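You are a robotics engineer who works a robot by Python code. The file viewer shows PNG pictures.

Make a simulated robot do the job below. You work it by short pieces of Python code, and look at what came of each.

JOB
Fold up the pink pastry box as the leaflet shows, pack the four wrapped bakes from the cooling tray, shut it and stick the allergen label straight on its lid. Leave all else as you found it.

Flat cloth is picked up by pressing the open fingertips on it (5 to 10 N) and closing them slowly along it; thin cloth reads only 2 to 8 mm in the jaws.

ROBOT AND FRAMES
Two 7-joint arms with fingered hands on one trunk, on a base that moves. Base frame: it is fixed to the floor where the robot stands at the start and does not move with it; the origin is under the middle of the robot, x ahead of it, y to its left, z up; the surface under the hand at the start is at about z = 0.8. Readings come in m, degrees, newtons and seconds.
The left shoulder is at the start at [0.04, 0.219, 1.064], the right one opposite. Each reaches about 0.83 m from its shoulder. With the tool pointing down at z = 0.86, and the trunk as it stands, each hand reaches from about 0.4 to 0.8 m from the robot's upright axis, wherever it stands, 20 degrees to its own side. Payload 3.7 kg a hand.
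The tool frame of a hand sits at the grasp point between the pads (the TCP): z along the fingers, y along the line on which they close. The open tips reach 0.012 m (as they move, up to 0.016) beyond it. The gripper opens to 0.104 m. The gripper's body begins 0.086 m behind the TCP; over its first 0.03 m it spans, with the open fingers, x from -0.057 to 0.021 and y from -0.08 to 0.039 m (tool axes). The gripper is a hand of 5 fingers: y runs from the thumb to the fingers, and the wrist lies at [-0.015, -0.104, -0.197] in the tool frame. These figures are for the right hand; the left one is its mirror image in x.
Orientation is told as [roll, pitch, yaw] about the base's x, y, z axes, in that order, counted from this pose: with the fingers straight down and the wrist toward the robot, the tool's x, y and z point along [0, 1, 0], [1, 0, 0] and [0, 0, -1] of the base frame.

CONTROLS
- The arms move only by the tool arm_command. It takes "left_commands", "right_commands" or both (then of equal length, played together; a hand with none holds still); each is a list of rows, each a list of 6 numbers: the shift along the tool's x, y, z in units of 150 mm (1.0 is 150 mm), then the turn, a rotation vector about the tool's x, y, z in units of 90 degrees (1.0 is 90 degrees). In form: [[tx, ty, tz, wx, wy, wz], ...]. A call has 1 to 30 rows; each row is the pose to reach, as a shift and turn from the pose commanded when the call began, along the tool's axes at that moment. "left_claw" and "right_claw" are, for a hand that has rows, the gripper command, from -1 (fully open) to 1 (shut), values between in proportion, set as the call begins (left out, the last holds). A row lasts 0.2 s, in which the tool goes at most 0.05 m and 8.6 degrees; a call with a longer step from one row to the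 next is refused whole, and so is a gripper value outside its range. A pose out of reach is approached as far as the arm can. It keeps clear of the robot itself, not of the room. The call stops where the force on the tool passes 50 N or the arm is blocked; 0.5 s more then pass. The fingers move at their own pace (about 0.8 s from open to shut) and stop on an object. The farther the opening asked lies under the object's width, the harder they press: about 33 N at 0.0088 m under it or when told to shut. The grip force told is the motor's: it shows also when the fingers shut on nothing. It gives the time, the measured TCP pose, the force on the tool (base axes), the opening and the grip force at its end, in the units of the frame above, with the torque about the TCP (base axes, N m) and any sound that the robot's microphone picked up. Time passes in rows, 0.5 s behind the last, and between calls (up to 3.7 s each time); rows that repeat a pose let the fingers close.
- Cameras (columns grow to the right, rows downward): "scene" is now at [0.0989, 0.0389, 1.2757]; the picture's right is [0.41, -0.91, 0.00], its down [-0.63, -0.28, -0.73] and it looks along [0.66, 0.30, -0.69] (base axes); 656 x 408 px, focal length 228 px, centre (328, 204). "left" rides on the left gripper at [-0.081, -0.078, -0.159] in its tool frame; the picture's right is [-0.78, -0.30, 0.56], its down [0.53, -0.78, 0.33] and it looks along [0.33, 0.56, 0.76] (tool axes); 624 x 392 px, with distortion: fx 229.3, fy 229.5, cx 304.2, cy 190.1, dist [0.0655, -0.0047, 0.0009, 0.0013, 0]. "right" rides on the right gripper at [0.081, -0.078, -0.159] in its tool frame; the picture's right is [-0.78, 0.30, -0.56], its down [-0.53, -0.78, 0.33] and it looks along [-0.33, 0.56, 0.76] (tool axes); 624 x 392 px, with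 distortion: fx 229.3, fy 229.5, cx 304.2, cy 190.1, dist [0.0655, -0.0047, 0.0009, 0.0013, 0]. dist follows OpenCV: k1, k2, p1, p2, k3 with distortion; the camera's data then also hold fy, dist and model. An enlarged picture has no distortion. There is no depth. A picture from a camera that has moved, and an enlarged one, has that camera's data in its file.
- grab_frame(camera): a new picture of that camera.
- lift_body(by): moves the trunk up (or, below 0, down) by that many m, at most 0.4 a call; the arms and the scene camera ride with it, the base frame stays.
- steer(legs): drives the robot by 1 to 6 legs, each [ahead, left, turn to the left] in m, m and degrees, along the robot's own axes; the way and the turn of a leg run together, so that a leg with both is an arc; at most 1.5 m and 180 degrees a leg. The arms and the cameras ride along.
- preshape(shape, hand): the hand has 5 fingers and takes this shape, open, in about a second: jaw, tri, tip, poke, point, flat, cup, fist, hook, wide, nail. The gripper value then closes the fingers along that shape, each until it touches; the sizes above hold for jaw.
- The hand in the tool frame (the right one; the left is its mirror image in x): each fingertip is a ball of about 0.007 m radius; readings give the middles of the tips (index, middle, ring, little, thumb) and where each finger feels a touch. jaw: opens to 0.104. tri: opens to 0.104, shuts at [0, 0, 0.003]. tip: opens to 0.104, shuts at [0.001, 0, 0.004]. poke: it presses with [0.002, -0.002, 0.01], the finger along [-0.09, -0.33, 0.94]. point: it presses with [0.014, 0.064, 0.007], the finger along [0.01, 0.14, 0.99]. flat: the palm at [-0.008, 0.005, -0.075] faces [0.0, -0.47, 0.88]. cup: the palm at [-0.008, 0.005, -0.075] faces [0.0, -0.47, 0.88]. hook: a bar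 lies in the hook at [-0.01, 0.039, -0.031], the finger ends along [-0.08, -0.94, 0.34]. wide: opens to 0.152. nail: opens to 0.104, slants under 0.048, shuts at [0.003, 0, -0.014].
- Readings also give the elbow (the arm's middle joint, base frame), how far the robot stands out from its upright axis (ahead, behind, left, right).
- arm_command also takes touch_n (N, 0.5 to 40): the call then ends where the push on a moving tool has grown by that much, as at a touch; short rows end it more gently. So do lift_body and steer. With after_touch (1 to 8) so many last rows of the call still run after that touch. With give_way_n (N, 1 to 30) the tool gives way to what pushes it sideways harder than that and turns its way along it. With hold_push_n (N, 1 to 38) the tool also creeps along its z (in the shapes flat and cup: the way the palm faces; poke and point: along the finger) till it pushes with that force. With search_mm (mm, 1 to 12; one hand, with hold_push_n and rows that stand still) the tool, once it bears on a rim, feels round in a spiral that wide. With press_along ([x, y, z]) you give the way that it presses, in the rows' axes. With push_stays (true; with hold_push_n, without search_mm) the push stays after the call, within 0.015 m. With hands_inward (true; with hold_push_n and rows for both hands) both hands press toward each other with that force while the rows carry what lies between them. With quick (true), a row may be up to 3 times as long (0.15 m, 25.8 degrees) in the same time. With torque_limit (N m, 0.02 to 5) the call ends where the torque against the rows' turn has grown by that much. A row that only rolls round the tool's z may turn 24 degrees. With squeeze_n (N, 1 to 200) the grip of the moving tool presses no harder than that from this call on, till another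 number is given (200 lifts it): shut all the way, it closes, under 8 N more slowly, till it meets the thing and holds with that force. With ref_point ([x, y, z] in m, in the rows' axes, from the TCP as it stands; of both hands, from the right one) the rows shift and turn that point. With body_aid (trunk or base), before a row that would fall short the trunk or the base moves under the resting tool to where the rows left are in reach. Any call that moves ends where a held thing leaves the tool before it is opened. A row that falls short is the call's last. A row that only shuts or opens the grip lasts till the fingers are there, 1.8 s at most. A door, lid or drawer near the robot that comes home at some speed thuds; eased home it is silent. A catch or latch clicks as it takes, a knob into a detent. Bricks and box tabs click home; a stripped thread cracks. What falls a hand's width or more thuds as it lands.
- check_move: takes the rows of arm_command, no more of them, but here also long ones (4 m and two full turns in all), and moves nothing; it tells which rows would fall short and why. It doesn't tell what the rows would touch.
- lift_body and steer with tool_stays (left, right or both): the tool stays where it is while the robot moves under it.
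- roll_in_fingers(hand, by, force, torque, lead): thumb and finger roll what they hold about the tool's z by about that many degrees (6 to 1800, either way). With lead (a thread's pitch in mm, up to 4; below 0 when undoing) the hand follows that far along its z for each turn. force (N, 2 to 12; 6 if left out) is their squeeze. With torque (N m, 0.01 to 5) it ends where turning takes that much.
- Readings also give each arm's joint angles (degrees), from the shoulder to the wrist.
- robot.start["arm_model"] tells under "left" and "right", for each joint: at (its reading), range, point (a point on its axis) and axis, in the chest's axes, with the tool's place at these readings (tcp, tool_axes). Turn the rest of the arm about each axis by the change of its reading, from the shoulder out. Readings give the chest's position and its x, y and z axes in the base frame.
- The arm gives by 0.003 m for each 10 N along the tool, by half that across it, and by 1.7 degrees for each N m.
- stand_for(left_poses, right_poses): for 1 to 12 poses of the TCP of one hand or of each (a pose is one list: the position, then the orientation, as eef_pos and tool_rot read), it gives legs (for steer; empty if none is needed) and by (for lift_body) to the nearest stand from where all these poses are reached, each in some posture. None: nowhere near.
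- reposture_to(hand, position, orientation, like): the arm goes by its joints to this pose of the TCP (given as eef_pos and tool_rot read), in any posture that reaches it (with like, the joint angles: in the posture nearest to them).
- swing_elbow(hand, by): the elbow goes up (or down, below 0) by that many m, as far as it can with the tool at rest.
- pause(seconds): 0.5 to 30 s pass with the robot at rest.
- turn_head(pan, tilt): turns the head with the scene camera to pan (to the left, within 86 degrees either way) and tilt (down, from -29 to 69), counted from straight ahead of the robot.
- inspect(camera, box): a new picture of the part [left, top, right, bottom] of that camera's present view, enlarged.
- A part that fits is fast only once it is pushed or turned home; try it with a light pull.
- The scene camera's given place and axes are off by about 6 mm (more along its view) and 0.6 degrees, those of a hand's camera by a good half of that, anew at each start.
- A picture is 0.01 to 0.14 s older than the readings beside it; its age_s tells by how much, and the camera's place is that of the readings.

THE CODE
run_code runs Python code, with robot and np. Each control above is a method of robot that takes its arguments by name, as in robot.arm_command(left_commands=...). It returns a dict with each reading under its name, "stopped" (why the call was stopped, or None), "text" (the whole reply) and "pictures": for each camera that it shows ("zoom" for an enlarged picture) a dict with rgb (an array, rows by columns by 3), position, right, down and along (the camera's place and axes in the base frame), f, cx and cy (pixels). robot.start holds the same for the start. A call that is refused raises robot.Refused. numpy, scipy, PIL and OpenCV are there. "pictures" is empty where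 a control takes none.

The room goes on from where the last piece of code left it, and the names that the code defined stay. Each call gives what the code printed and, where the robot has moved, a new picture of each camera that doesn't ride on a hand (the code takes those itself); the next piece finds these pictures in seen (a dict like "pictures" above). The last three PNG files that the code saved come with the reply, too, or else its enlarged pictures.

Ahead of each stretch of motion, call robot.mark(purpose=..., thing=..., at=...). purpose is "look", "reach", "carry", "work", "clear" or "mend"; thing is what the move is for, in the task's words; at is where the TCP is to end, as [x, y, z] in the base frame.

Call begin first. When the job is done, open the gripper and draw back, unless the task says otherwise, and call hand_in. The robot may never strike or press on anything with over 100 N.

Request:
begin()

```text
The code runs in /workdir/runs/start0.
clock: 0.0
left_eef_pos: [0.3466, 0.5037, 1.0574]
left_tool_rot: [0.1, 0.0, 0.0]
left_contact_force: [0.0, 0.1, -0.4]
left_wrist_torque: [0.0, 0.02, 0.0]
left_finger_gap: 0.1036
left_finger_force: 0.1
left_shape: jaw
left_fingertips: [[-0.0054, 0.057, 0.003], [0.0109, 0.0589, 0.004], [0.0287, 0.0601, -0.0001], [0.043, 0.0571, -0.0196], [-0.0003, -0.0591, 0.0014]]
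left_joint angles: [50.5, 110.4, -26.1, 103.8, 107.0, -74.5, 4.3]
left_elbow: [-0.0282, 0.5173, 1.1433]
right_eef_pos: [0.3528, 0.0725, 1.1298]
right_tool_rot: [0.0, 0.1, 0.0]
right_contact_force: [-0.4, 0.7, -0.7]
right_wrist_torque: [0.01, 0.01, -0.06]
right_finger_gap: 0.1035
right_finger_force: 0.0
right_shape: jaw
right_fingertips: [[0.0064, 0.0579, 0.0033], [-0.0109, 0.0588, 0.0035], [-0.0282, 0.059, 0.0002], [-0.043, 0.0565, -0.0188], [0.0005, -0.0592, 0.002]]
right_joint angles: [158.0, 4.6, -107.5, 97.3, -59.9, 73.6, -96.6]
right_elbow: [0.1663, -0.2258, 1.3593]
trunk travel left (down, up): [-0.301, 0.17]
robot x, y, heading: [-0.005, -0.0001, -0.1]
stands out: [0.429, 0.399, 0.588, 0.282]
chest position: [0.0004, 0.0031, 1.0656]
chest axes: [[1.0, 0.0, 0.0002], [0.0, 1.0, -0.0025], [-0.0002, 0.0025, 1.0]]
head pan, tilt: [24.3, 43.5]
at 0 s; pictures: scene
```

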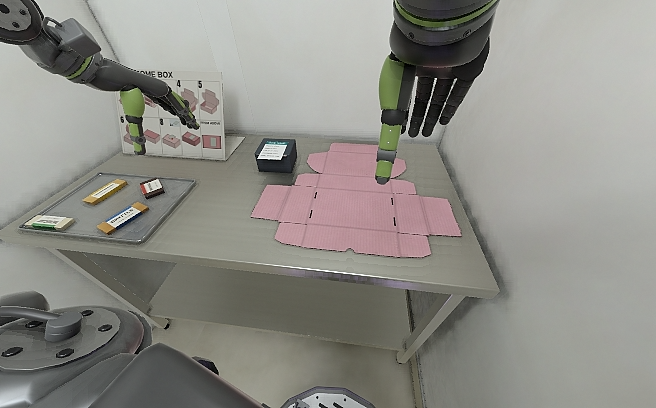

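```python
import json
print(robot.start.keys())
print({k:v for k,v in robot.start['pictures']['scene'].items() if k!='rgb'})
from PIL import Image
def save(p,name):
    Image.fromarray(p['rgb']).save(name)
r=robot.inspect(camera='scene',box=[110,60,240,170]); save(r['pictures']['zoom'],'z1.png')
print(r['text'])
r=robot.inspect(camera='scene',box=[240,130,480,270]); save(r['pictures']['zoom'],'z2.png')
r=robot.inspect(camera='scene',box=[10,160,210,260]); save(r['pictures']['zoom'],'z3.png')
print(r['pictures']['zoom']['rgb'].shape)
```

```text
dict_keys(['stopped', 'text', 'clock', 'left_eef_pos', 'left_tool_rot', 'left_contact_force', 'left_wrist_torque', 'left_finger_gap', 'left_finger_force', 'left_shape', 'left_fingertips', 'left_joint angles', 'left_elbow', 'right_eef_pos', 'right_tool_rot', 'right_contact_force', 'right_wrist_torque', 'right_finger_gap', 'right_finger_force', 'right_shape', 'right_fingertips', 'right_joint angles', 'right_elbow', 'trunk travel left (down, up)', 'robot x, y, heading', 'stands out', 'chest position', 'chest axes', 'head pan, tilt', 'pictures', 'arm_model'])
{'position': array([0.0989, 0.0389, 1.2757]), 'right': array([ 0.4117, -0.9113,  0.0023]), 'down': array([-0.6267, -0.2849, -0.7253]), 'along': array([ 0.6617,  0.2971, -0.6884]), 'f': 227.5, 'cx': 328.0, 'cy': 204.0, 'age_s': 0.04}
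3.71 times; it has an f, cx and cy of its own
(408, 656, 3)
at 0 s; pictures: z1.png, z2.png, z3.png
```

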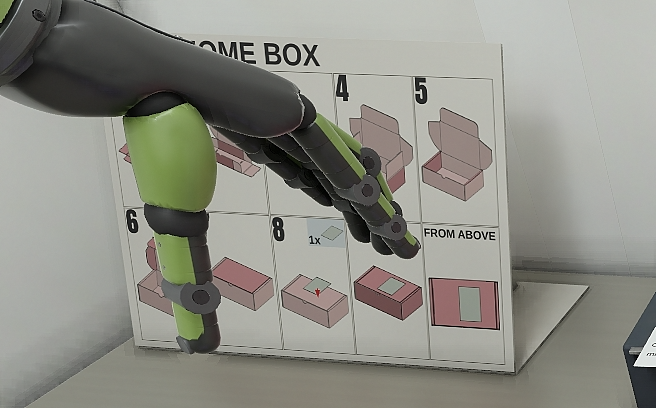

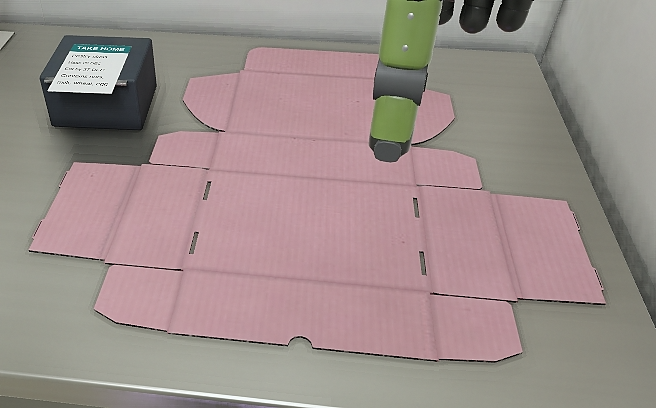

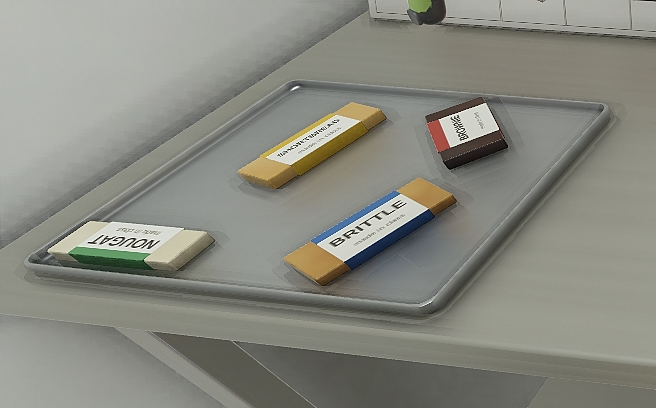

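```python
L=robot.grab_frame(camera='left'); R=robot.grab_frame(camera='right')
pl=L['pictures']['left']; pr=R['pictures']['right']
for p in (pl,pr): print({k:v for k,v in p.items() if k!='rgb'})
save(pl,'l.png'); save(pr,'r.png')
print(robot.start['arm_model'])
```

```text
{'position': array([0.2699, 0.4243, 1.2155]), 'right': array([-0.2952, -0.7765, -0.5566]), 'down': array([-0.777 ,  0.5341, -0.3331]), 'along': array([ 0.556 ,  0.3341, -0.7611]), 'f': 229.3, 'cx': 304.2, 'cy': 190.1, 'fy': 229.5, 'dist': array([ 0.0655, -0.0047,  0.0009,  0.0013,  0.    ]), 'model': 'radial', 'age_s': 0.02}
{'position': array([0.2753, 0.1537, 1.2884]), 'right': array([ 0.297 , -0.7753,  0.5574]), 'down': array([-0.7771, -0.5355, -0.3308]), 'along': array([ 0.5549, -0.3349, -0.7615]), 'f': 229.3, 'cx': 304.2, 'cy': 190.1, 'fy': 229.5, 'dist': array([ 0.0655, -0.0047,  0.0009,  0.0013,  0.    ]), 'model': 'radial', 'age_s': 0.031}
{'left': {'at': [50.5, 110.42, -26.12, 103.75, 107.03, -74.52, 4.34], 'range': [[-66.0, 170.0], [-23.0, 147.0], [-147.0, 147.0], [2.0, 144.0], [-164.0, 164.0], [-115.0, 115.0], [-172.0, 172.0]], 'point': [[0.0402, 0.148, 0.0009], [0.0402, 0.2165, 0.0011], [0.0146, 0.3056, 0.0225], [-0.0273, 0.5167, 0.0809], [0.0586, 0.5286, 0.1215], [0.2434, 0.5138, 0.1941], [0.2765, 0.514, 0.1502]], 'axis': [[0.0, -1.0, -0.0025], [0.6362, -0.0019, 0.7715], [0.2691, -0.9366, -0.2243], [0.369, 0.3154, -0.8743], [-0.9281, 0.0745, -0.3649], [-0.0604, -0.9969, -0.05], [-0.6018, -0.0036, 0.7986]], 'slides': [False, False, False, False, False, False, False], 'tcp': [0.3478, 0.4997, -0.0032], 'tool_axes': [[-0.0001, 1.0, 0.0044], [1.0, 0.0001, 0.0], [0.0, 0.0044, -1.0]]}, 'right': {'at': [157.96, 4.64, -107.49, 97.28, -59.9, 73.59, -96.57], 'range': [[-66.0, 170.0], [-23.0, 147.0],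 [-147.0, 147.0], [2.0, 144.0], [-164.0, 164.0], [-115.0, 115.0], [-172.0, 172.0]], 'point': [[0.0402, -0.1533, 0.0002], [0.0402, -0.2218, 0.0], [0.0758, -0.2297, 0.0879], [0.1651, -0.2291, 0.2922], [0.1974, -0.139, 0.2959], [0.2487, 0.0508, 0.2648], [0.2818, 0.051, 0.2209]], 'axis': [[0.0, -1.0, -0.0025], [0.9269, 0.0009, -0.3754], [0.3742, -0.0831, 0.9236], [-0.8749, 0.2987, 0.3813], [0.2577, 0.9536, -0.1558], [-0.7935, 0.1168, -0.5972], [0.6016, 0.0032, -0.7988]], 'slides': [False, False, False, False, False, False, False], 'tcp': [0.3531, 0.0666, 0.0676], 'tool_axes': [[0.0, 1.0, 0.004], [1.0, 0.0, -0.0002], [-0.0002, 0.004, -1.0]]}}
at 0 s; pictures: l.png, r.png
```

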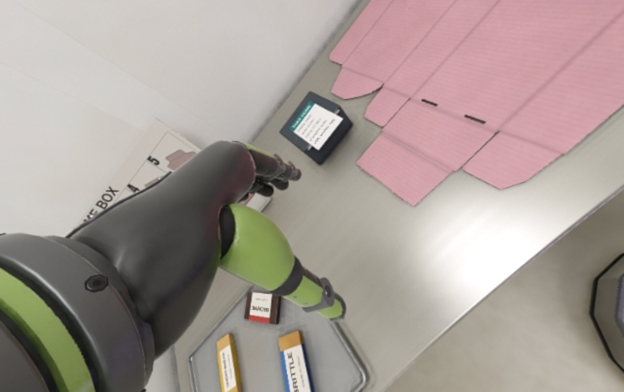

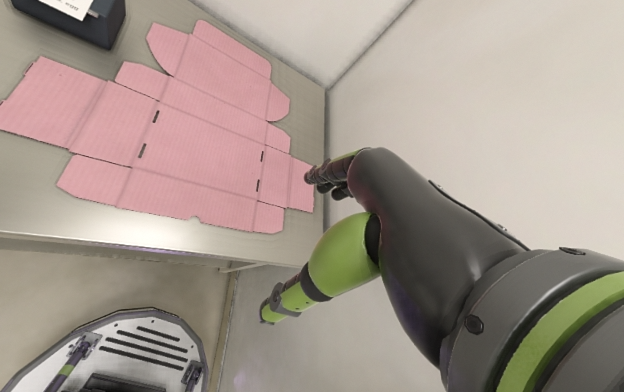

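```python
import cv2
from scipy.spatial.transform import Rotation as Rot
np.set_printoptions(precision=4,suppress=True,linewidth=150)
def ray(p,u,v):
    if 'dist' in p and p.get('dist') is not None:
        K=np.array([[p['f'],0,p['cx']],[0,p.get('fy',p['f']),p['cy']],[0,0,1]])
        x,y=cv2.undistortPoints(np.array([[[u,v]]],float),K,np.array(p['dist'],float))[0,0]
    else:
        x=(u-p['cx'])/p['f']; y=(v-p['cy'])/p.get('fy',p['f'])
    d=np.array(p['along'])+x*np.array(p['right'])+y*np.array(p['down'])
    return np.array(p['position'],float),d/np.linalg.norm(d)
def onz(p,u,v,z):
    o,d=ray(p,u,v); return o+d*(z-o[2])/d[2]
def proj(p,X):
    X=np.atleast_2d(np.array(X,float))-np.array(p['position'])
    c=np.stack([X@np.array(p['right']),X@np.array(p['down']),X@np.array(p['along'])],1)
    x=c[:,0]/c[:,2]; y=c[:,1]/c[:,2]
    if 'dist' in p and p.get('dist') is not None:
        k1,k2,p1,p2,k3=p['dist']; r2=x*x+y*y; s=1+k1*r2+k2*r2*r2+k3*r2**3
        x,y=x*s+2*p1*x*y+p2*(r2+2*x*x), y*s+p1*(r2+2*y*y)+2*p2*x*y
    return np.stack([p['cx']+p['f']*x,p['cy']+p.get('fy',p['f'])*y],1)
def tri(obs):
    A=np.zeros((3,3));b=np.zeros(3); rs=[ray(*o) for o in obs]
    for o,d in rs:
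        M=np.eye(3)-np.outer(d,d);A+=M;b+=M@o
    X=np.linalg.solve(A,b)
    return X,[float(np.linalg.norm(np.cross(X-o,d))) for o,d in rs]
ps=robot.start['pictures']['scene']
for n,(a,b,c) in {'slotLF':((315,196),(430,102),(156,116)),'slotLN':((311,214),(476,120),(142,150))}.items():
    print(n,tri([(ps,*a),(pl,*b),(pr,*c)]))
for n,uv in dict(tNL=(0,237),tNR=(497,292),tFR=(440,143),tFL=(122,152),slotLF=(315,196),slotLN=(311,214),slotRF=(392,201),slotRN=(394,221),notch=(350,252),label=(272,151),trayNR=(140,244),trayFR=(196,180),nougat=(48,223),brittle=(123,217),short=(105,191),brownie=(152,188),leafL=(123,154),leafR=(224,161)).items():
    print(n,onz(ps,*uv,0.8))
```

```text
slotLF (array([0.5725, 0.302 , 0.8018]), [0.00563735870935019, 0.00254076372653683, 0.006713960707729308])
slotLN (array([0.4925, 0.2764, 0.8029]), [0.0064368500626540955, 0.000766950142320038, 0.006603126301682444])
tNL [0.0853 0.9759 0.8   ]
tNR [ 0.4555 -0.2021  0.8   ]
tFR [ 1.0955 -0.0336  0.8   ]
tFL [0.4907 1.1154 0.8   ]
slotLF [0.5726 0.2966 0.8   ]
slotLN [0.4973 0.2718 0.8   ]
slotRF [0.6501 0.0701 0.8   ]
slotRN [0.5697 0.0462 0.8   ]
notch [0.4208 0.1231 0.8   ]
label [0.7451 0.5766 0.8   ]
trayNR [0.2218 0.6206 0.8   ]
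trayFR [0.4782 0.7029 0.8   ]
nougat [0.1639 0.9215 0.8   ]
brittle [0.2646 0.7551 0.8   ]
short [0.3143 0.9231 0.8   ]
brownie [0.3871 0.7996 0.8   ]
leafL [0.4827 1.0967 0.8   ]
leafR [0.6087 0.6999 0.8   ]
at 0 s; pictures: none, as the robot has not moved
```

```python
Z={}
def zoom(cam,box,name):
    r=robot.inspect(camera=cam,box=[int(b) for b in box]); p=r['pictures']['zoom']; Z[name]=p
    im=Image.fromarray(p['rgb']); im=im.resize((im.width*2,im.height*2),Image.BICUBIC); im.save(name+'.png'); return p
zoom('scene',[243,168,353,250],'a'); zoom('scene',[365,180,475,265],'b'); zoom('scene',[295,135,425,200],'c')
for uv in [(410,290),(428,407),(415,350)]: print(onz(ps,*uv,0.0))
```

```text
[ 0.8592 -0.1456  0.    ]
[ 0.3699 -0.303   0.    ]
[ 0.5602 -0.2203  0.    ]
at 0 s; pictures: a.png, b.png, c.png
```

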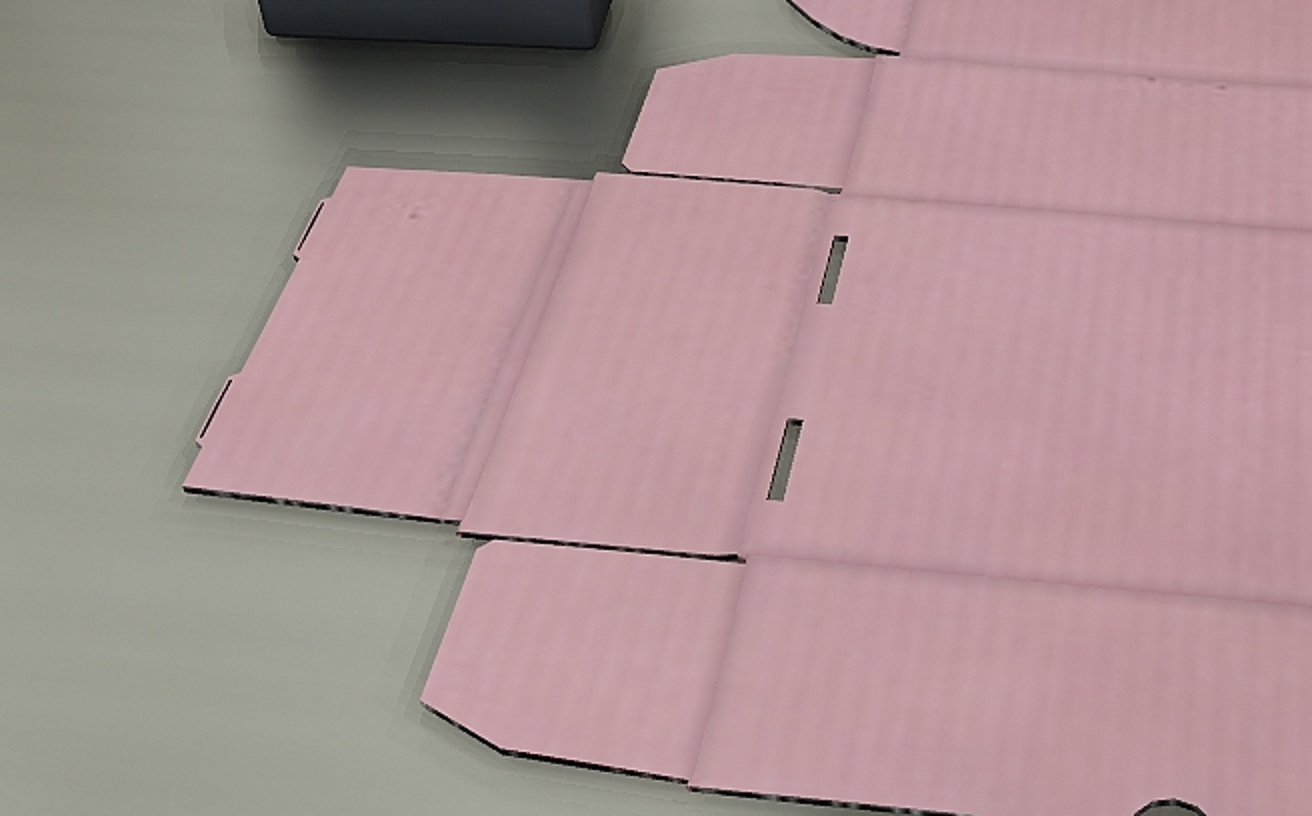

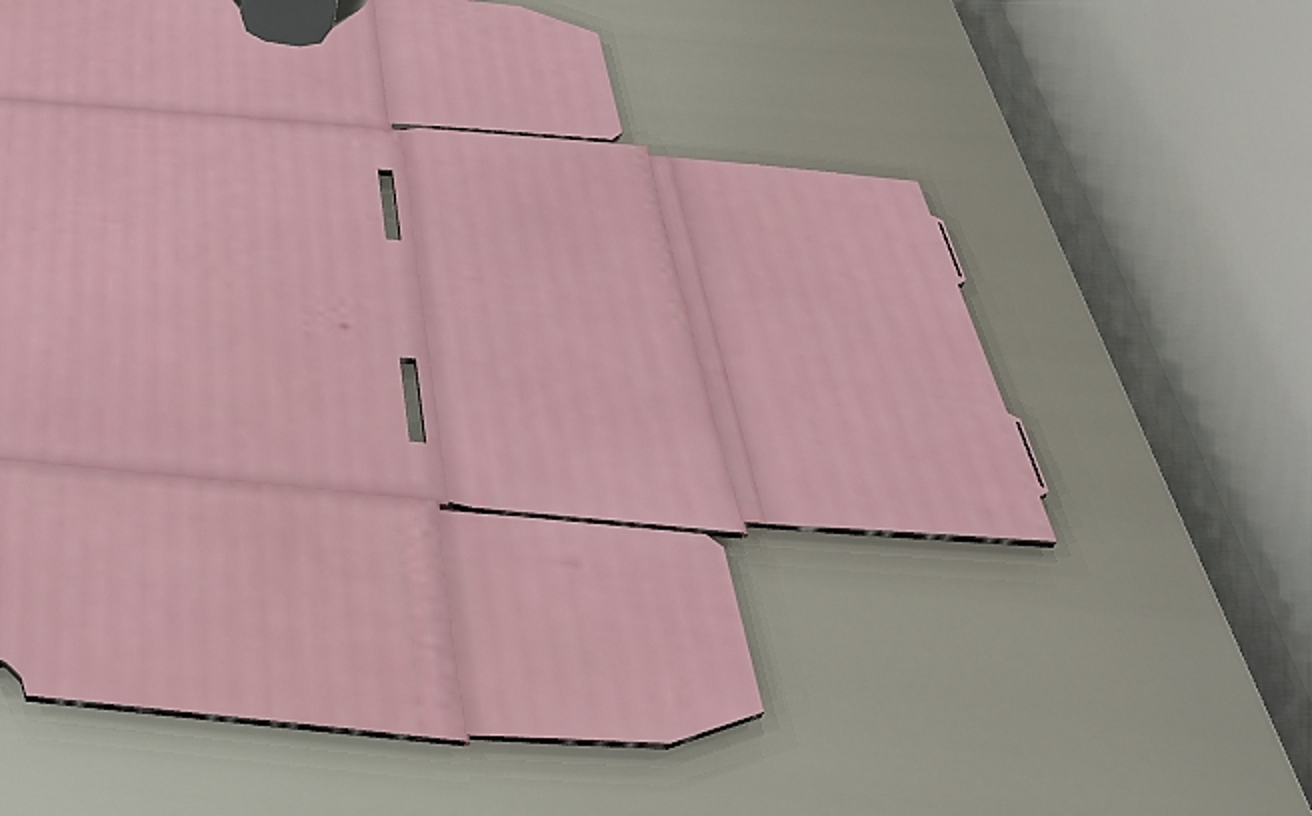

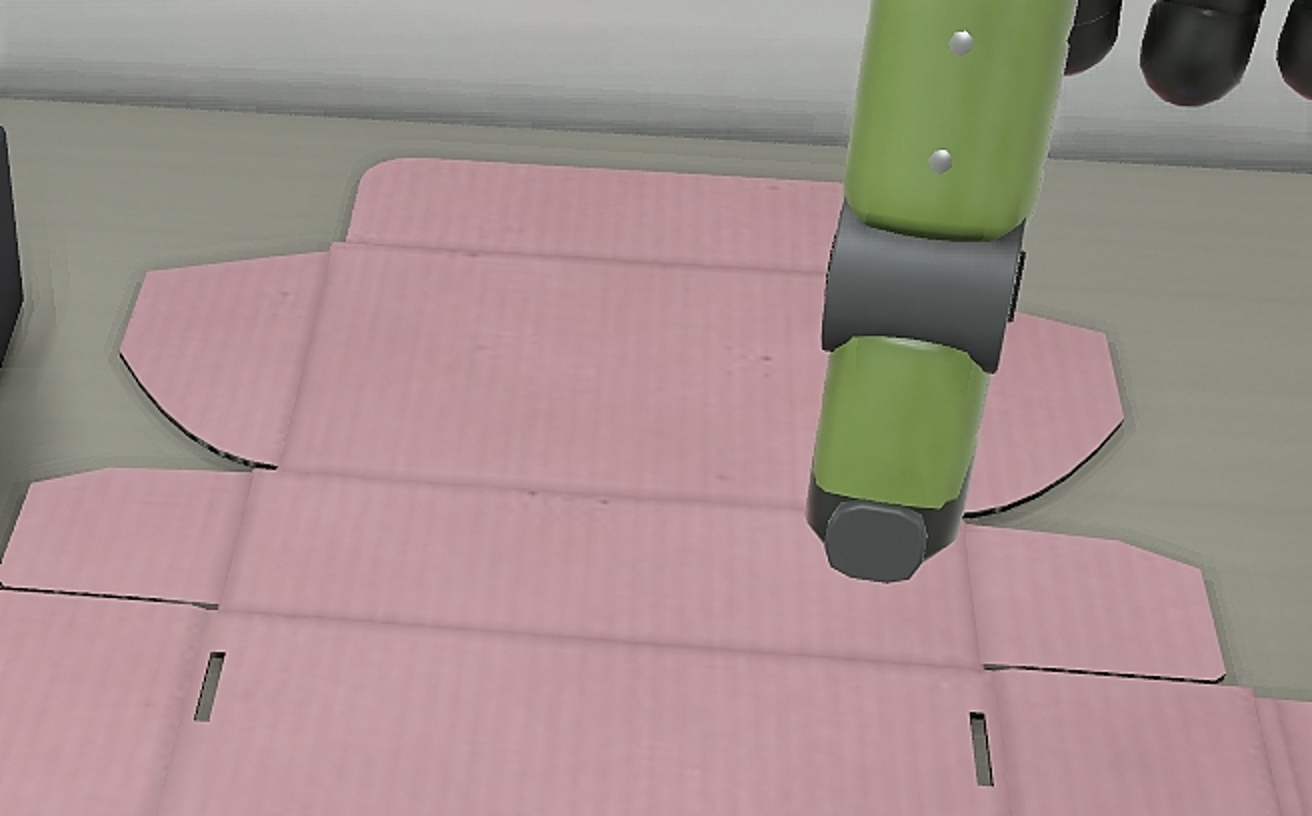

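```python
TH=np.radians(17.4)
def T2B(u,w,z=None):
    x=u*np.cos(TH)-w*np.sin(TH); y=u*np.sin(TH)+w*np.cos(TH)
    return np.array([x,y,z]) 
def B2T(X):
    X=np.array(X); return np.array([X[0]*np.cos(TH)+X[1]*np.sin(TH),-X[0]*np.sin(TH)+X[1]*np.cos(TH),X[2]])
def ortho(ps_,z,u0,u1,w0,w1,res=0.0005,grid=0.05,name=None):
    us=np.arange(u1,u0,-res); ws=np.arange(w1,w0,-res)
    U,W=np.meshgrid(us,ws,indexing='ij')
    X=T2B(U.ravel(),W.ravel(),np.full(U.size,z)).T
    out=np.zeros(U.shape+(3,),np.uint8)
    for p in ps_:
        uv=proj(p,X).reshape(U.shape+(2,)).astype(np.float32)
        im=cv2.remap(p['rgb'],uv[...,0],uv[...,1],cv2.INTER_CUBIC)
        h,w=p['rgb'].shape[:2]
        m=(uv[...,0]>1)&(uv[...,0]<w-2)&(uv[...,1]>1)&(uv[...,1]<h-2)&(((X-p['position'])@p['along']).reshape(U.shape)>0)
        out[m]=im[m]
    if grid:
        ov=out.copy()
        for g in np.arange(np.ceil(u0/grid)*grid,u1,grid):
            r=int(round((u1-g)/res)); cv2.line(ov,(0,r),(out.shape[1],r),(0,0,255),1); cv2.putText(out,'%.2f'%g,(2,r-2),0,0.45,(0,0,0),1);cv2.putText(ov,'%.2f'%g,(2,r-2),0,0.45,(0,0,0),1)
        for g in np.arange(np.ceil(w0/grid)*grid,w1,grid):
            c=int(round((w1-g)/res)); cv2.line(ov,(c,0),(c,out.shape[0]),(0,0,255),1); cv2.putText(out,'%.2f'%g,(c+2,14),0,0.45,(0,0,0),1);cv2.putText(ov,'%.2f'%g,(c+2,14),0,0.45,(0,0,0),1)
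        out=cv2.addWeighted(out,0.75,ov,0.25,0)
    if name: Image.fromarray(out).save(name)
    return out
def tiles(cam,box,n=(2,2)):
    l,t,r,b=box; out=[]
    for i in range(n[0]):
        for j in range(n[1]):
            bx=[l+(r-l)*i/n[0]-3,t+(b-t)*j/n[1]-3,l+(r-l)*(i+1)/n[0]+3,t+(b-t)*(j+1)/n[1]+3]
            W_,H_=(656,408) if cam=='scene' else (624,392)
            bx=[max(0,int(bx[0])),max(0,int(bx[1])),min(W_,int(bx[2])),min(H_,int(bx[3]))]
            out.append(robot.inspect(camera=cam,box=bx)['pictures']['zoom'])
    return out
ts=tiles('scene',[240,130,480,270]); tr=tiles('right',[0,10,330,245],(2,3)); tl=tiles('left',[270,0,624,215],(2,2))
o1=ortho([ps]+ts,0.803,0.36,1.06,-0.36,0.40,res=0.0006,name='o1.png')
o2=ortho([pr]+tr,0.803,0.36,1.06,-0.36,0.40,res=0.0006,name='o2.png')
o3=ortho([pl]+tl,0.803,0.36,1.06,-0.36,0.40,res=0.0006,name='o3.png')
```

```text
at 0 s; pictures: o1.png, o2.png, o3.png
```

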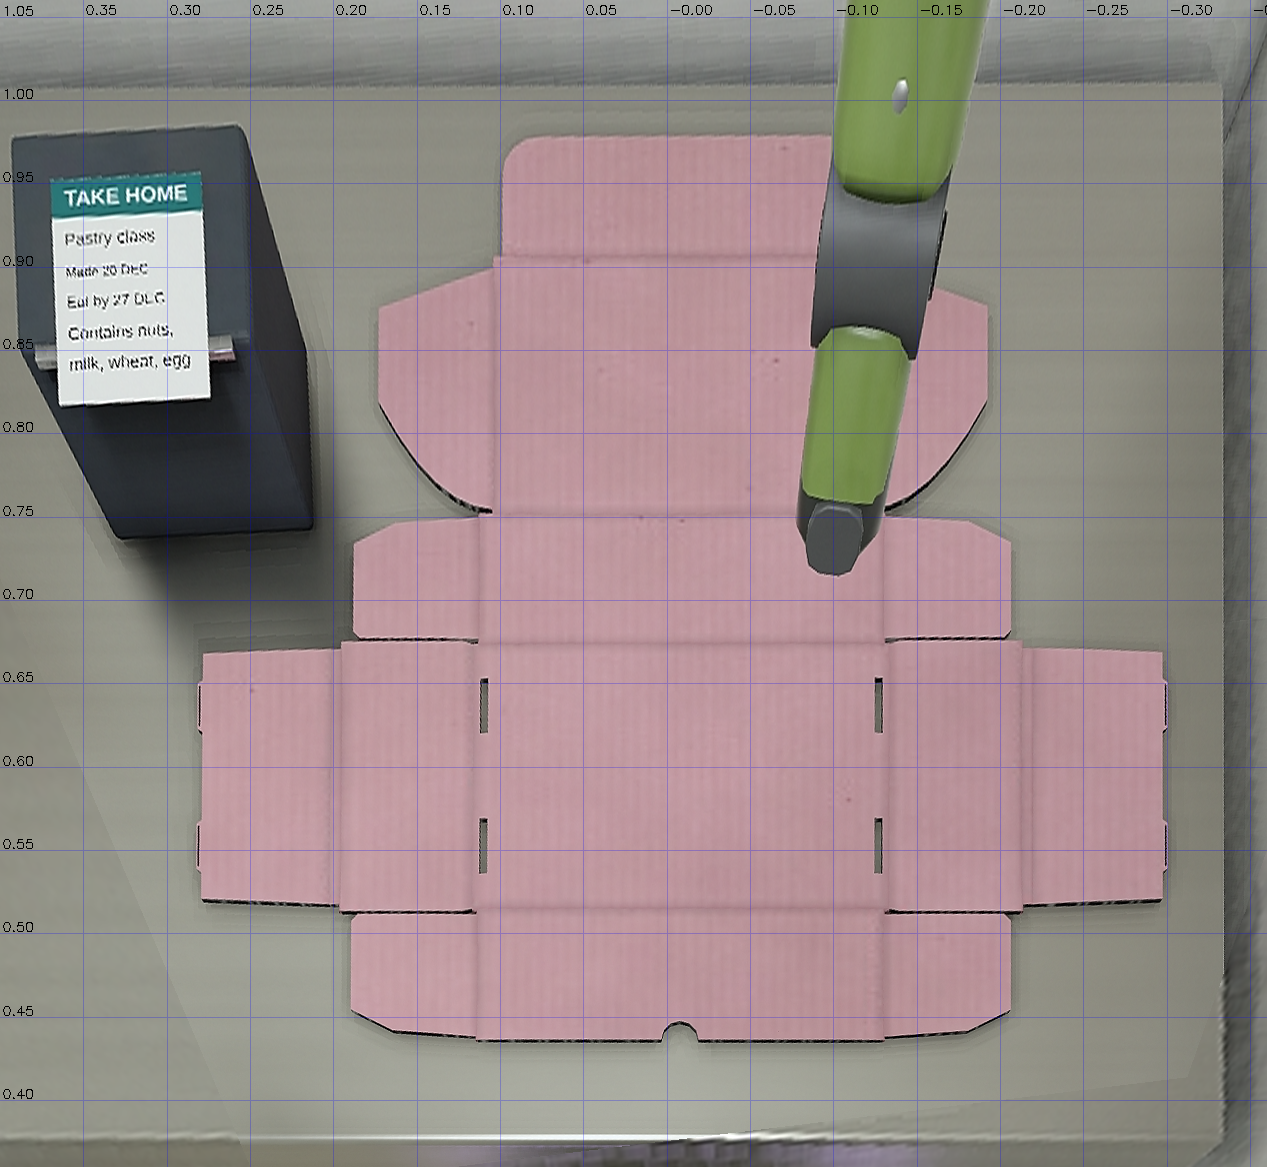

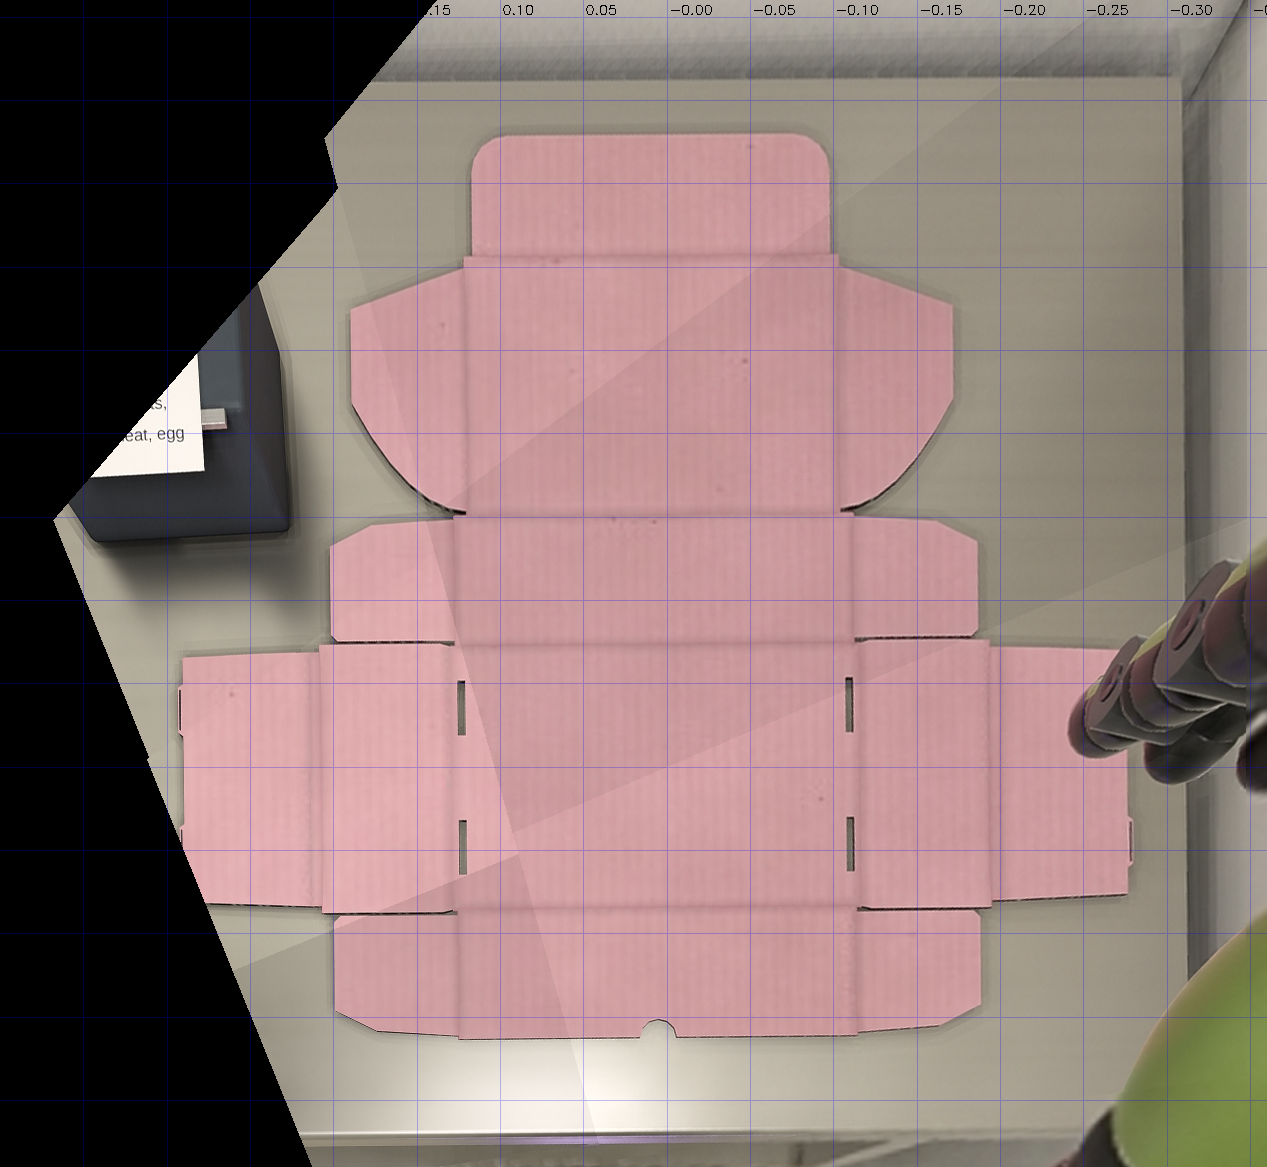

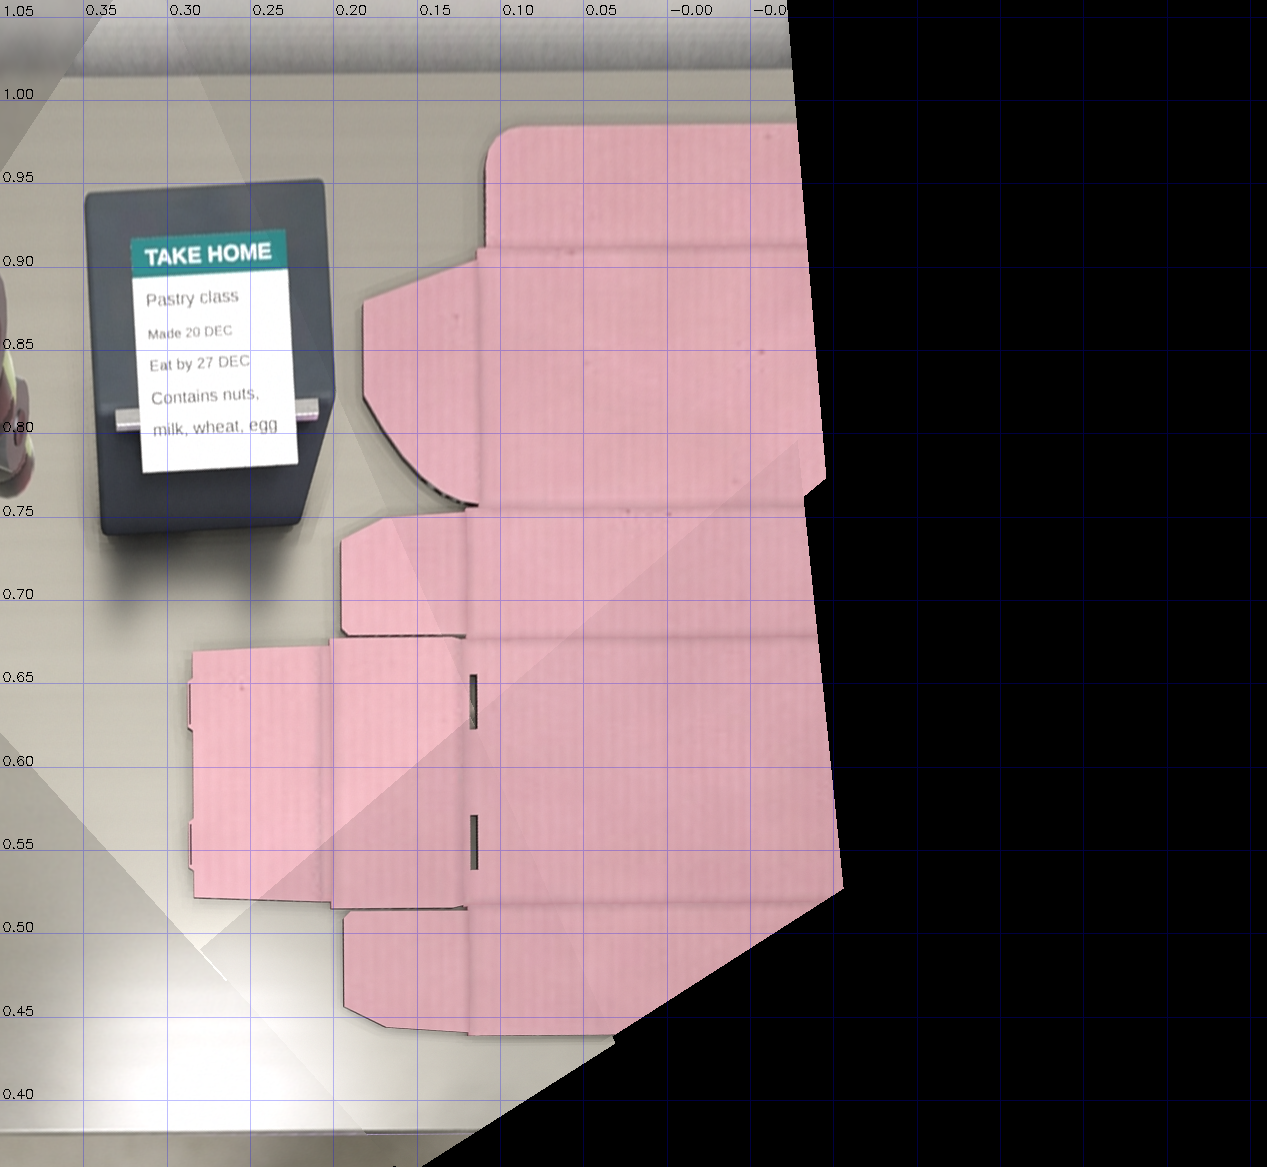

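```python
S=dict(robot.start)
R0=np.array([[0,1,0],[1,0,0],[0,0,-1]],float).T
def rpy2R(r): return Rot.from_euler('xyz',r,degrees=True).as_matrix()@R0
def R2rpy(R): return Rot.from_matrix(R@R0.T).as_euler('xyz',degrees=True)
AM=robot.start['arm_model']
def fk(h,q,full=False):
    m=AM[h]; R=np.eye(3); t=np.zeros(3); pts=[]; axs=[]
    for i in range(7):
        a=np.array(m['axis'][i]); a=a/np.linalg.norm(a); p=np.array(m['point'][i])
        pts.append(R@p+t); axs.append(R@a)
        Ri=Rot.from_rotvec(a*np.radians(q[i]-m['at'][i])).as_matrix()
        t=R@(p-Ri@p)+t; R=R@Ri
    P=R@np.array(m['tcp'])+t; Rt=R@np.array(m['tool_axes']).T
    return (P,Rt,np.array(pts),np.array(axs)) if full else (P,Rt)
for h in ('left','right'):
    P,Rt,pts,axs=fk(h,AM[h]['at'],True); print(h,P,pts,np.linalg.norm(pts[3]-pts[1]),np.linalg.norm(pts[5]-pts[3]),np.linalg.norm(P-pts[5]))
r=robot.check_move(right_commands=[[0,1,1.5,0,0,0]]); print(r)
print([m for m in dir(robot) if not m.startswith('_')])
print(onz(ps,330,388,0.25),B2T(onz(ps,428,407,0)))
```

```text
left [ 0.3478  0.4997 -0.0032] [[ 0.0402  0.148   0.0009]
 [ 0.0402  0.2165  0.0011]
 [ 0.0146  0.3056  0.0225]
 [-0.0273  0.5167  0.0809]
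 [ 0.0586  0.5286  0.1215]
 [ 0.2434  0.5138  0.1941]
 [ 0.2765  0.514   0.1502]] 0.31787470802188716 0.2934299575707975 0.22366372079530467
right [0.3531 0.0666 0.0676] [[ 0.0402 -0.1533  0.0002]
 [ 0.0402 -0.2218  0.    ]
 [ 0.0758 -0.2297  0.0879]
 [ 0.1651 -0.2291  0.2922]
 [ 0.1974 -0.139   0.2959]
 [ 0.2487  0.0508  0.2648]
 [ 0.2818  0.051   0.2209]] 0.31785867929002665 0.29340028970674176 0.2236891593260612
{'stopped': None, 'text': 'every row is in reach\nright fingertips at the last pose, as now bent (base frame): [[0.561, 0.077, 0.903], [0.562, 0.06, 0.902], [0.562, 0.043, 0.906], [0.56, 0.028, 0.925], [0.444, 0.071, 0.904]]', 'every row is in reach': '', 'right fingertips at the last pose, as now bent (base frame)': [[0.561, 0.077, 0.903], [0.562, 0.06, 0.902], [0.562, 0.043, 0.906], [0.56, 0.028, 0.925], [0.444, 0.071, 0.904]], 'pictures': {}}
['Refused', 'start']
[0.2264 0.0861 0.25  ] [ 0.2623 -0.3997  0.    ]
at 0 s; pictures: scene
```

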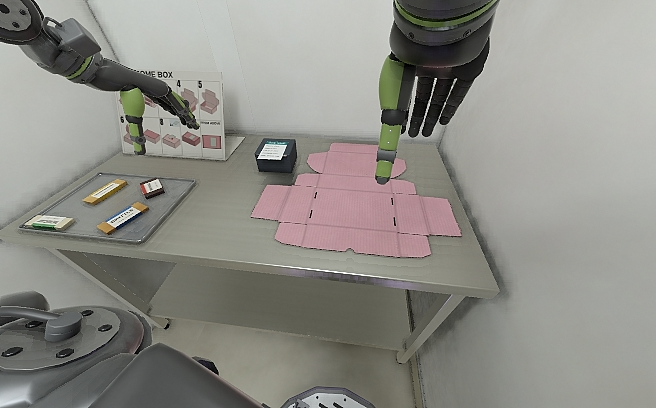

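```python
def upd(r):
    for k,v in r.items():
        if k not in('pictures','text'): S[k]=v
    return r
def leg_to(x,y,hd):
    x0,y0,h0=S['robot x, y, heading']; d=np.radians(hd-h0); a=np.radians(h0)+d/2
    k=1 if abs(d)<1e-6 else (d/2)/np.sin(d/2)
    dx,dy=x-x0,y-y0
    return [float(k*(dx*np.cos(a)+dy*np.sin(a))),float(k*(-dx*np.sin(a)+dy*np.cos(a))),float(hd-h0)]
g=T2B(0.03,0.12,0)
leg=leg_to(g[0],g[1],17.4); print(leg)
robot.mark(purpose='reach',thing='pink pastry box',at=[float(v) for v in T2B(0.383,0.19,1.13)])
r=upd(robot.steer(legs=[leg])); print(r['text'])
```

```text
[0.016417949270989777, 0.1229914709256396, 17.5]
clock: 2.0
left_eef_pos: [0.1752, 0.7087, 1.0579]
left_tool_rot: [-0.1, -0.1, 17.7]
left_contact_force: [0.8, 0.3, 0.8]
left_wrist_torque: [0.01, -0.01, -0.01]
left_finger_gap: 0.1036
left_finger_force: 0.0
left_shape: jaw
left_fingertips: [[-0.0054, 0.057, 0.003], [0.0109, 0.0589, 0.004], [0.0287, 0.0601, -0.0001], [0.043, 0.0571, -0.0196], [-0.0003, -0.0591, 0.0014]]
left_joint angles: [50.5, 110.4, -26.1, 103.7, 107.1, -74.5, 4.4]
left_elbow: [-0.1864, 0.607, 1.1441]
right_eef_pos: [0.3112, 0.2981, 1.1305]
right_tool_rot: [-0.1, -0.1, 17.6]
right_contact_force: [0.5, 0.4, 0.8]
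right_wrist_torque: [0.04, 0.0, -0.01]
right_finger_gap: 0.1035
right_finger_force: 0.0
right_shape: jaw
right_fingertips: [[0.0064, 0.0579, 0.0033], [-0.0109, 0.0588, 0.0035], [-0.0282, 0.059, 0.0002], [-0.043, 0.0565, -0.0188], [0.0005, -0.0592, 0.002]]
right_joint angles: [158.0, 4.7, -107.5, 97.3, -59.9, 73.6, -96.6]
right_elbow: [0.2249, -0.0446, 1.3551]
trunk travel left (down, up): [-0.301, 0.17]
robot x, y, heading: [-0.0008, 0.1212, 17.5]
stands out: [0.428, 0.399, 0.589, 0.282]
chest position: [-0.0033, 0.1243, 1.0637]
chest axes: [[0.9527, 0.3038, 0.0003], [-0.3038, 0.9527, -0.0026], [-0.001, 0.0024, 1.0]]
head pan, tilt: [24.3, 43.5]
at 2 s; pictures: scene
```

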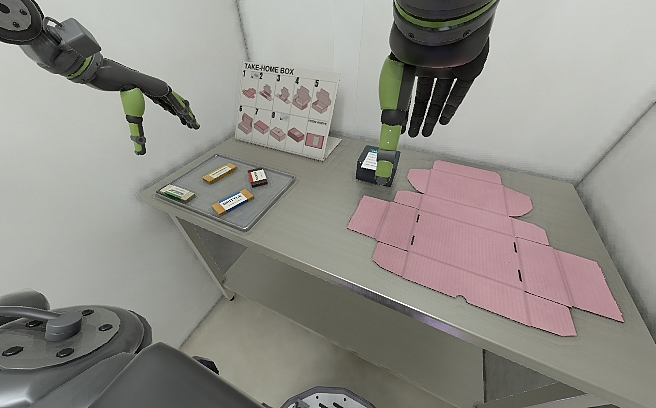

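```python
ps2=seen['scene']
zoom('scene',[228,58,345,164],'a'); zoom('scene',[236,66,296,112],'b'); zoom('scene',[283,72,343,118],'c')
```

```text
at 2 s; pictures: a.png, b.png, c.png
```

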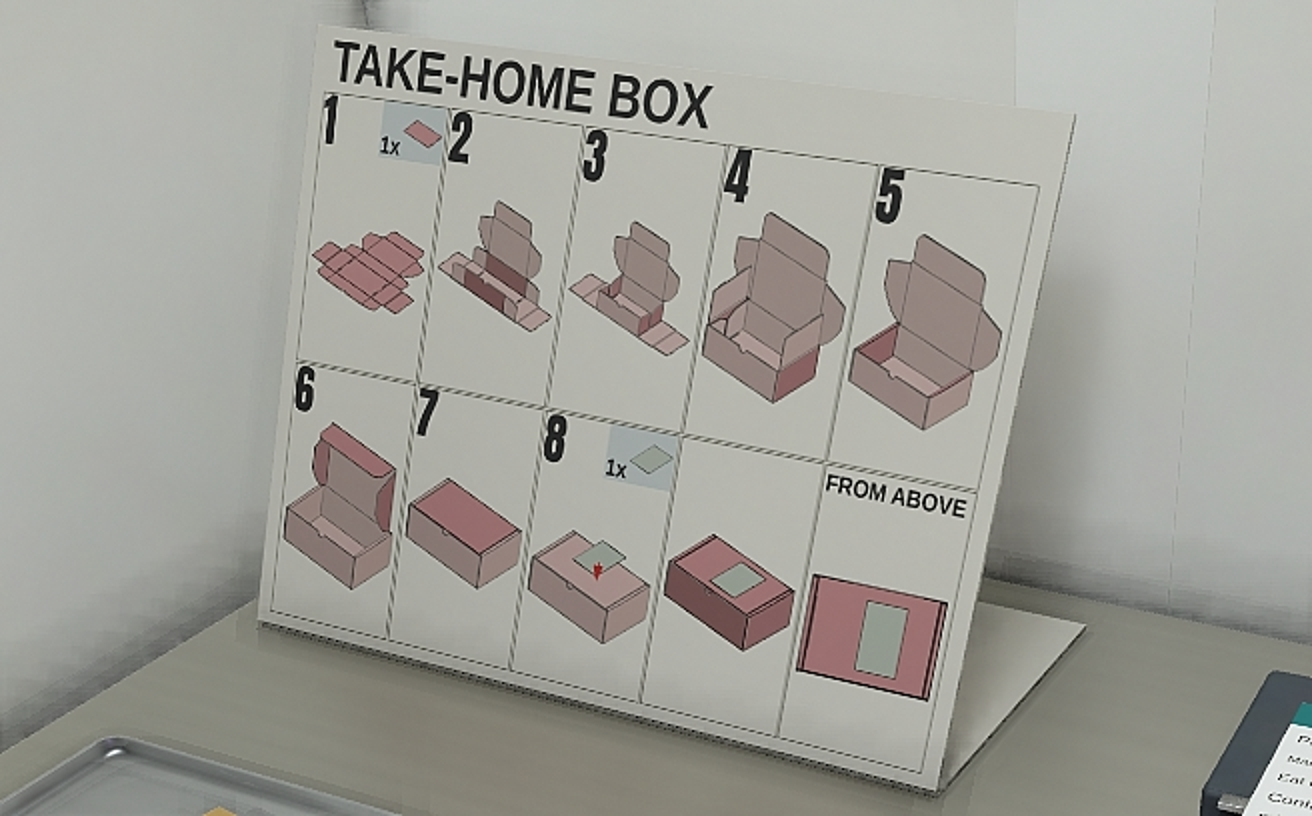

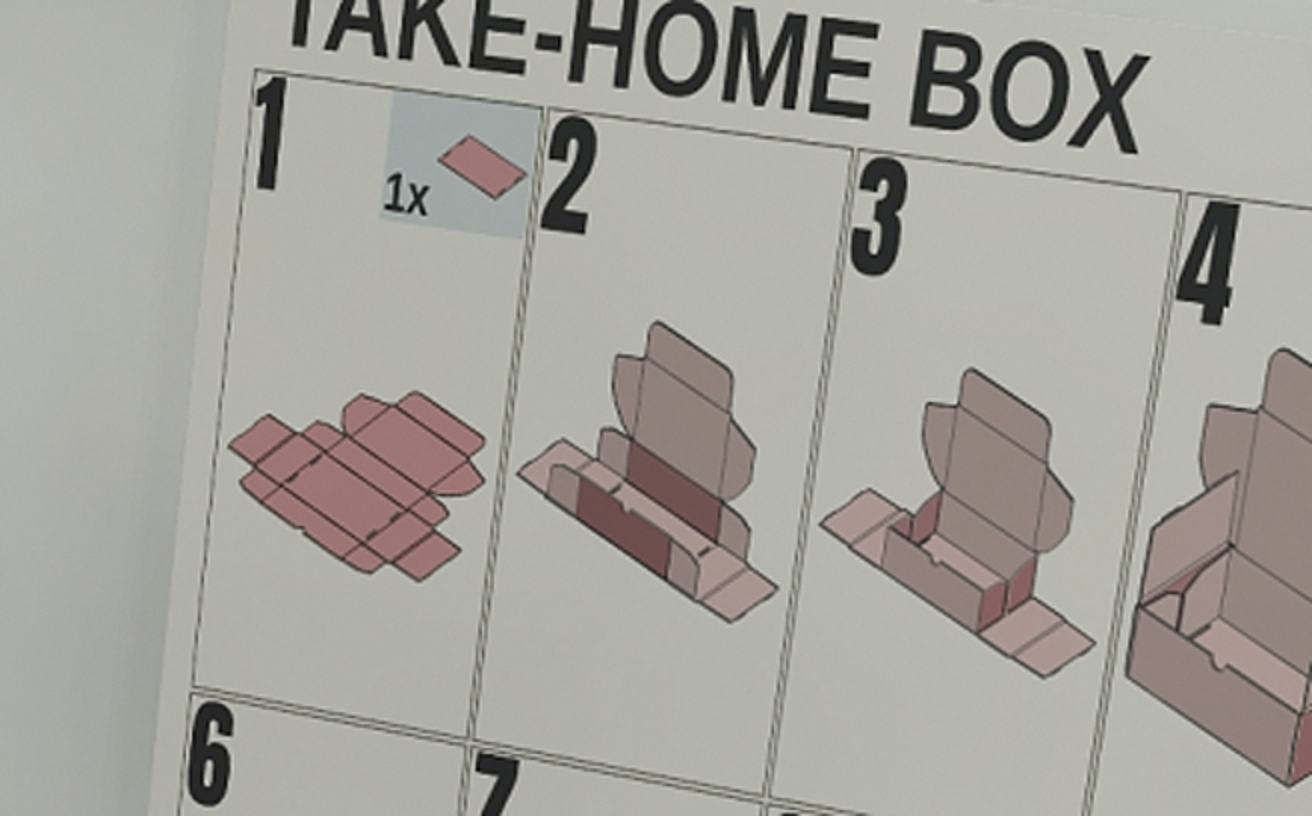

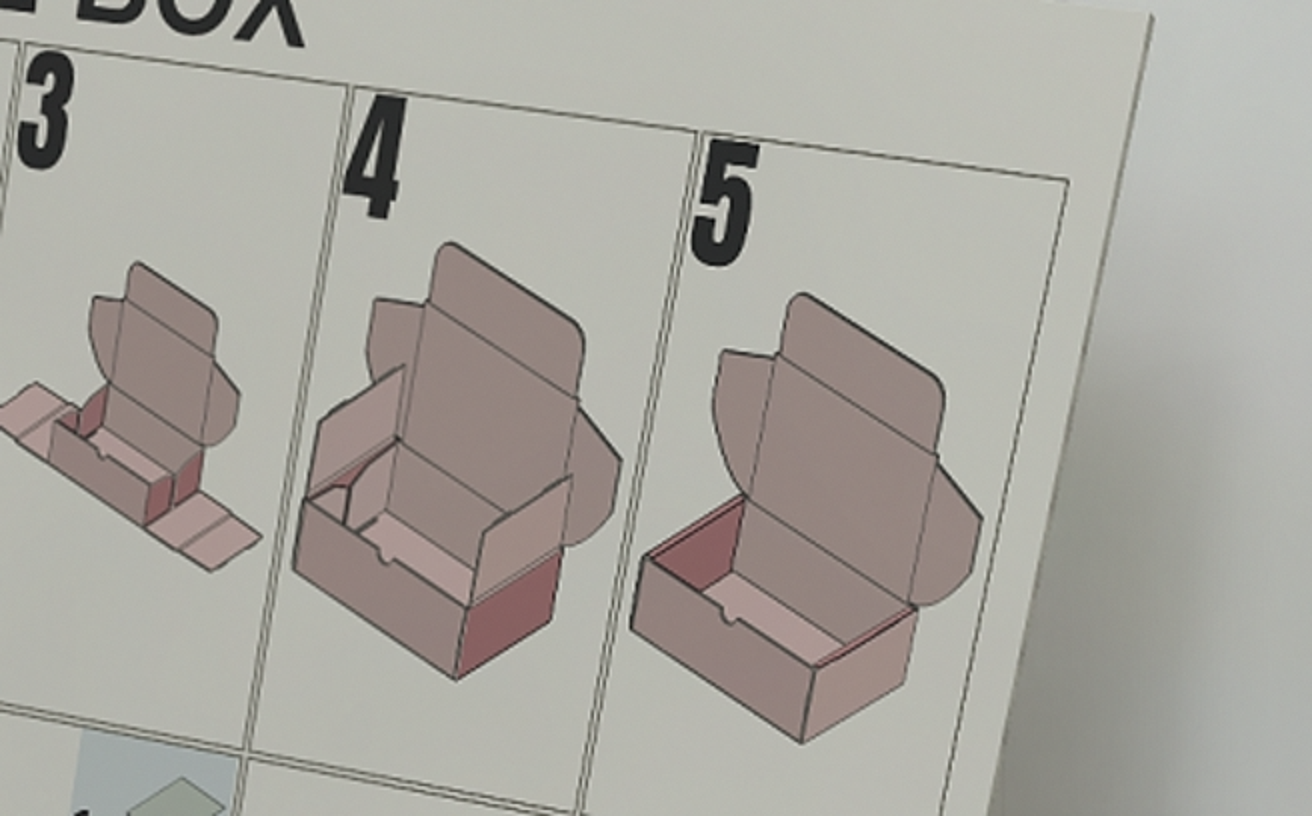

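```python
zoom('scene',[232,104,292,146],'a'); zoom('scene',[282,118,336,156],'b')
p=Z['b']; im=cv2.resize(p['rgb'],None,fx=2,fy=2,interpolation=cv2.INTER_CUBIC)
```

```text
at 2 s; pictures: a.png, b.png
```

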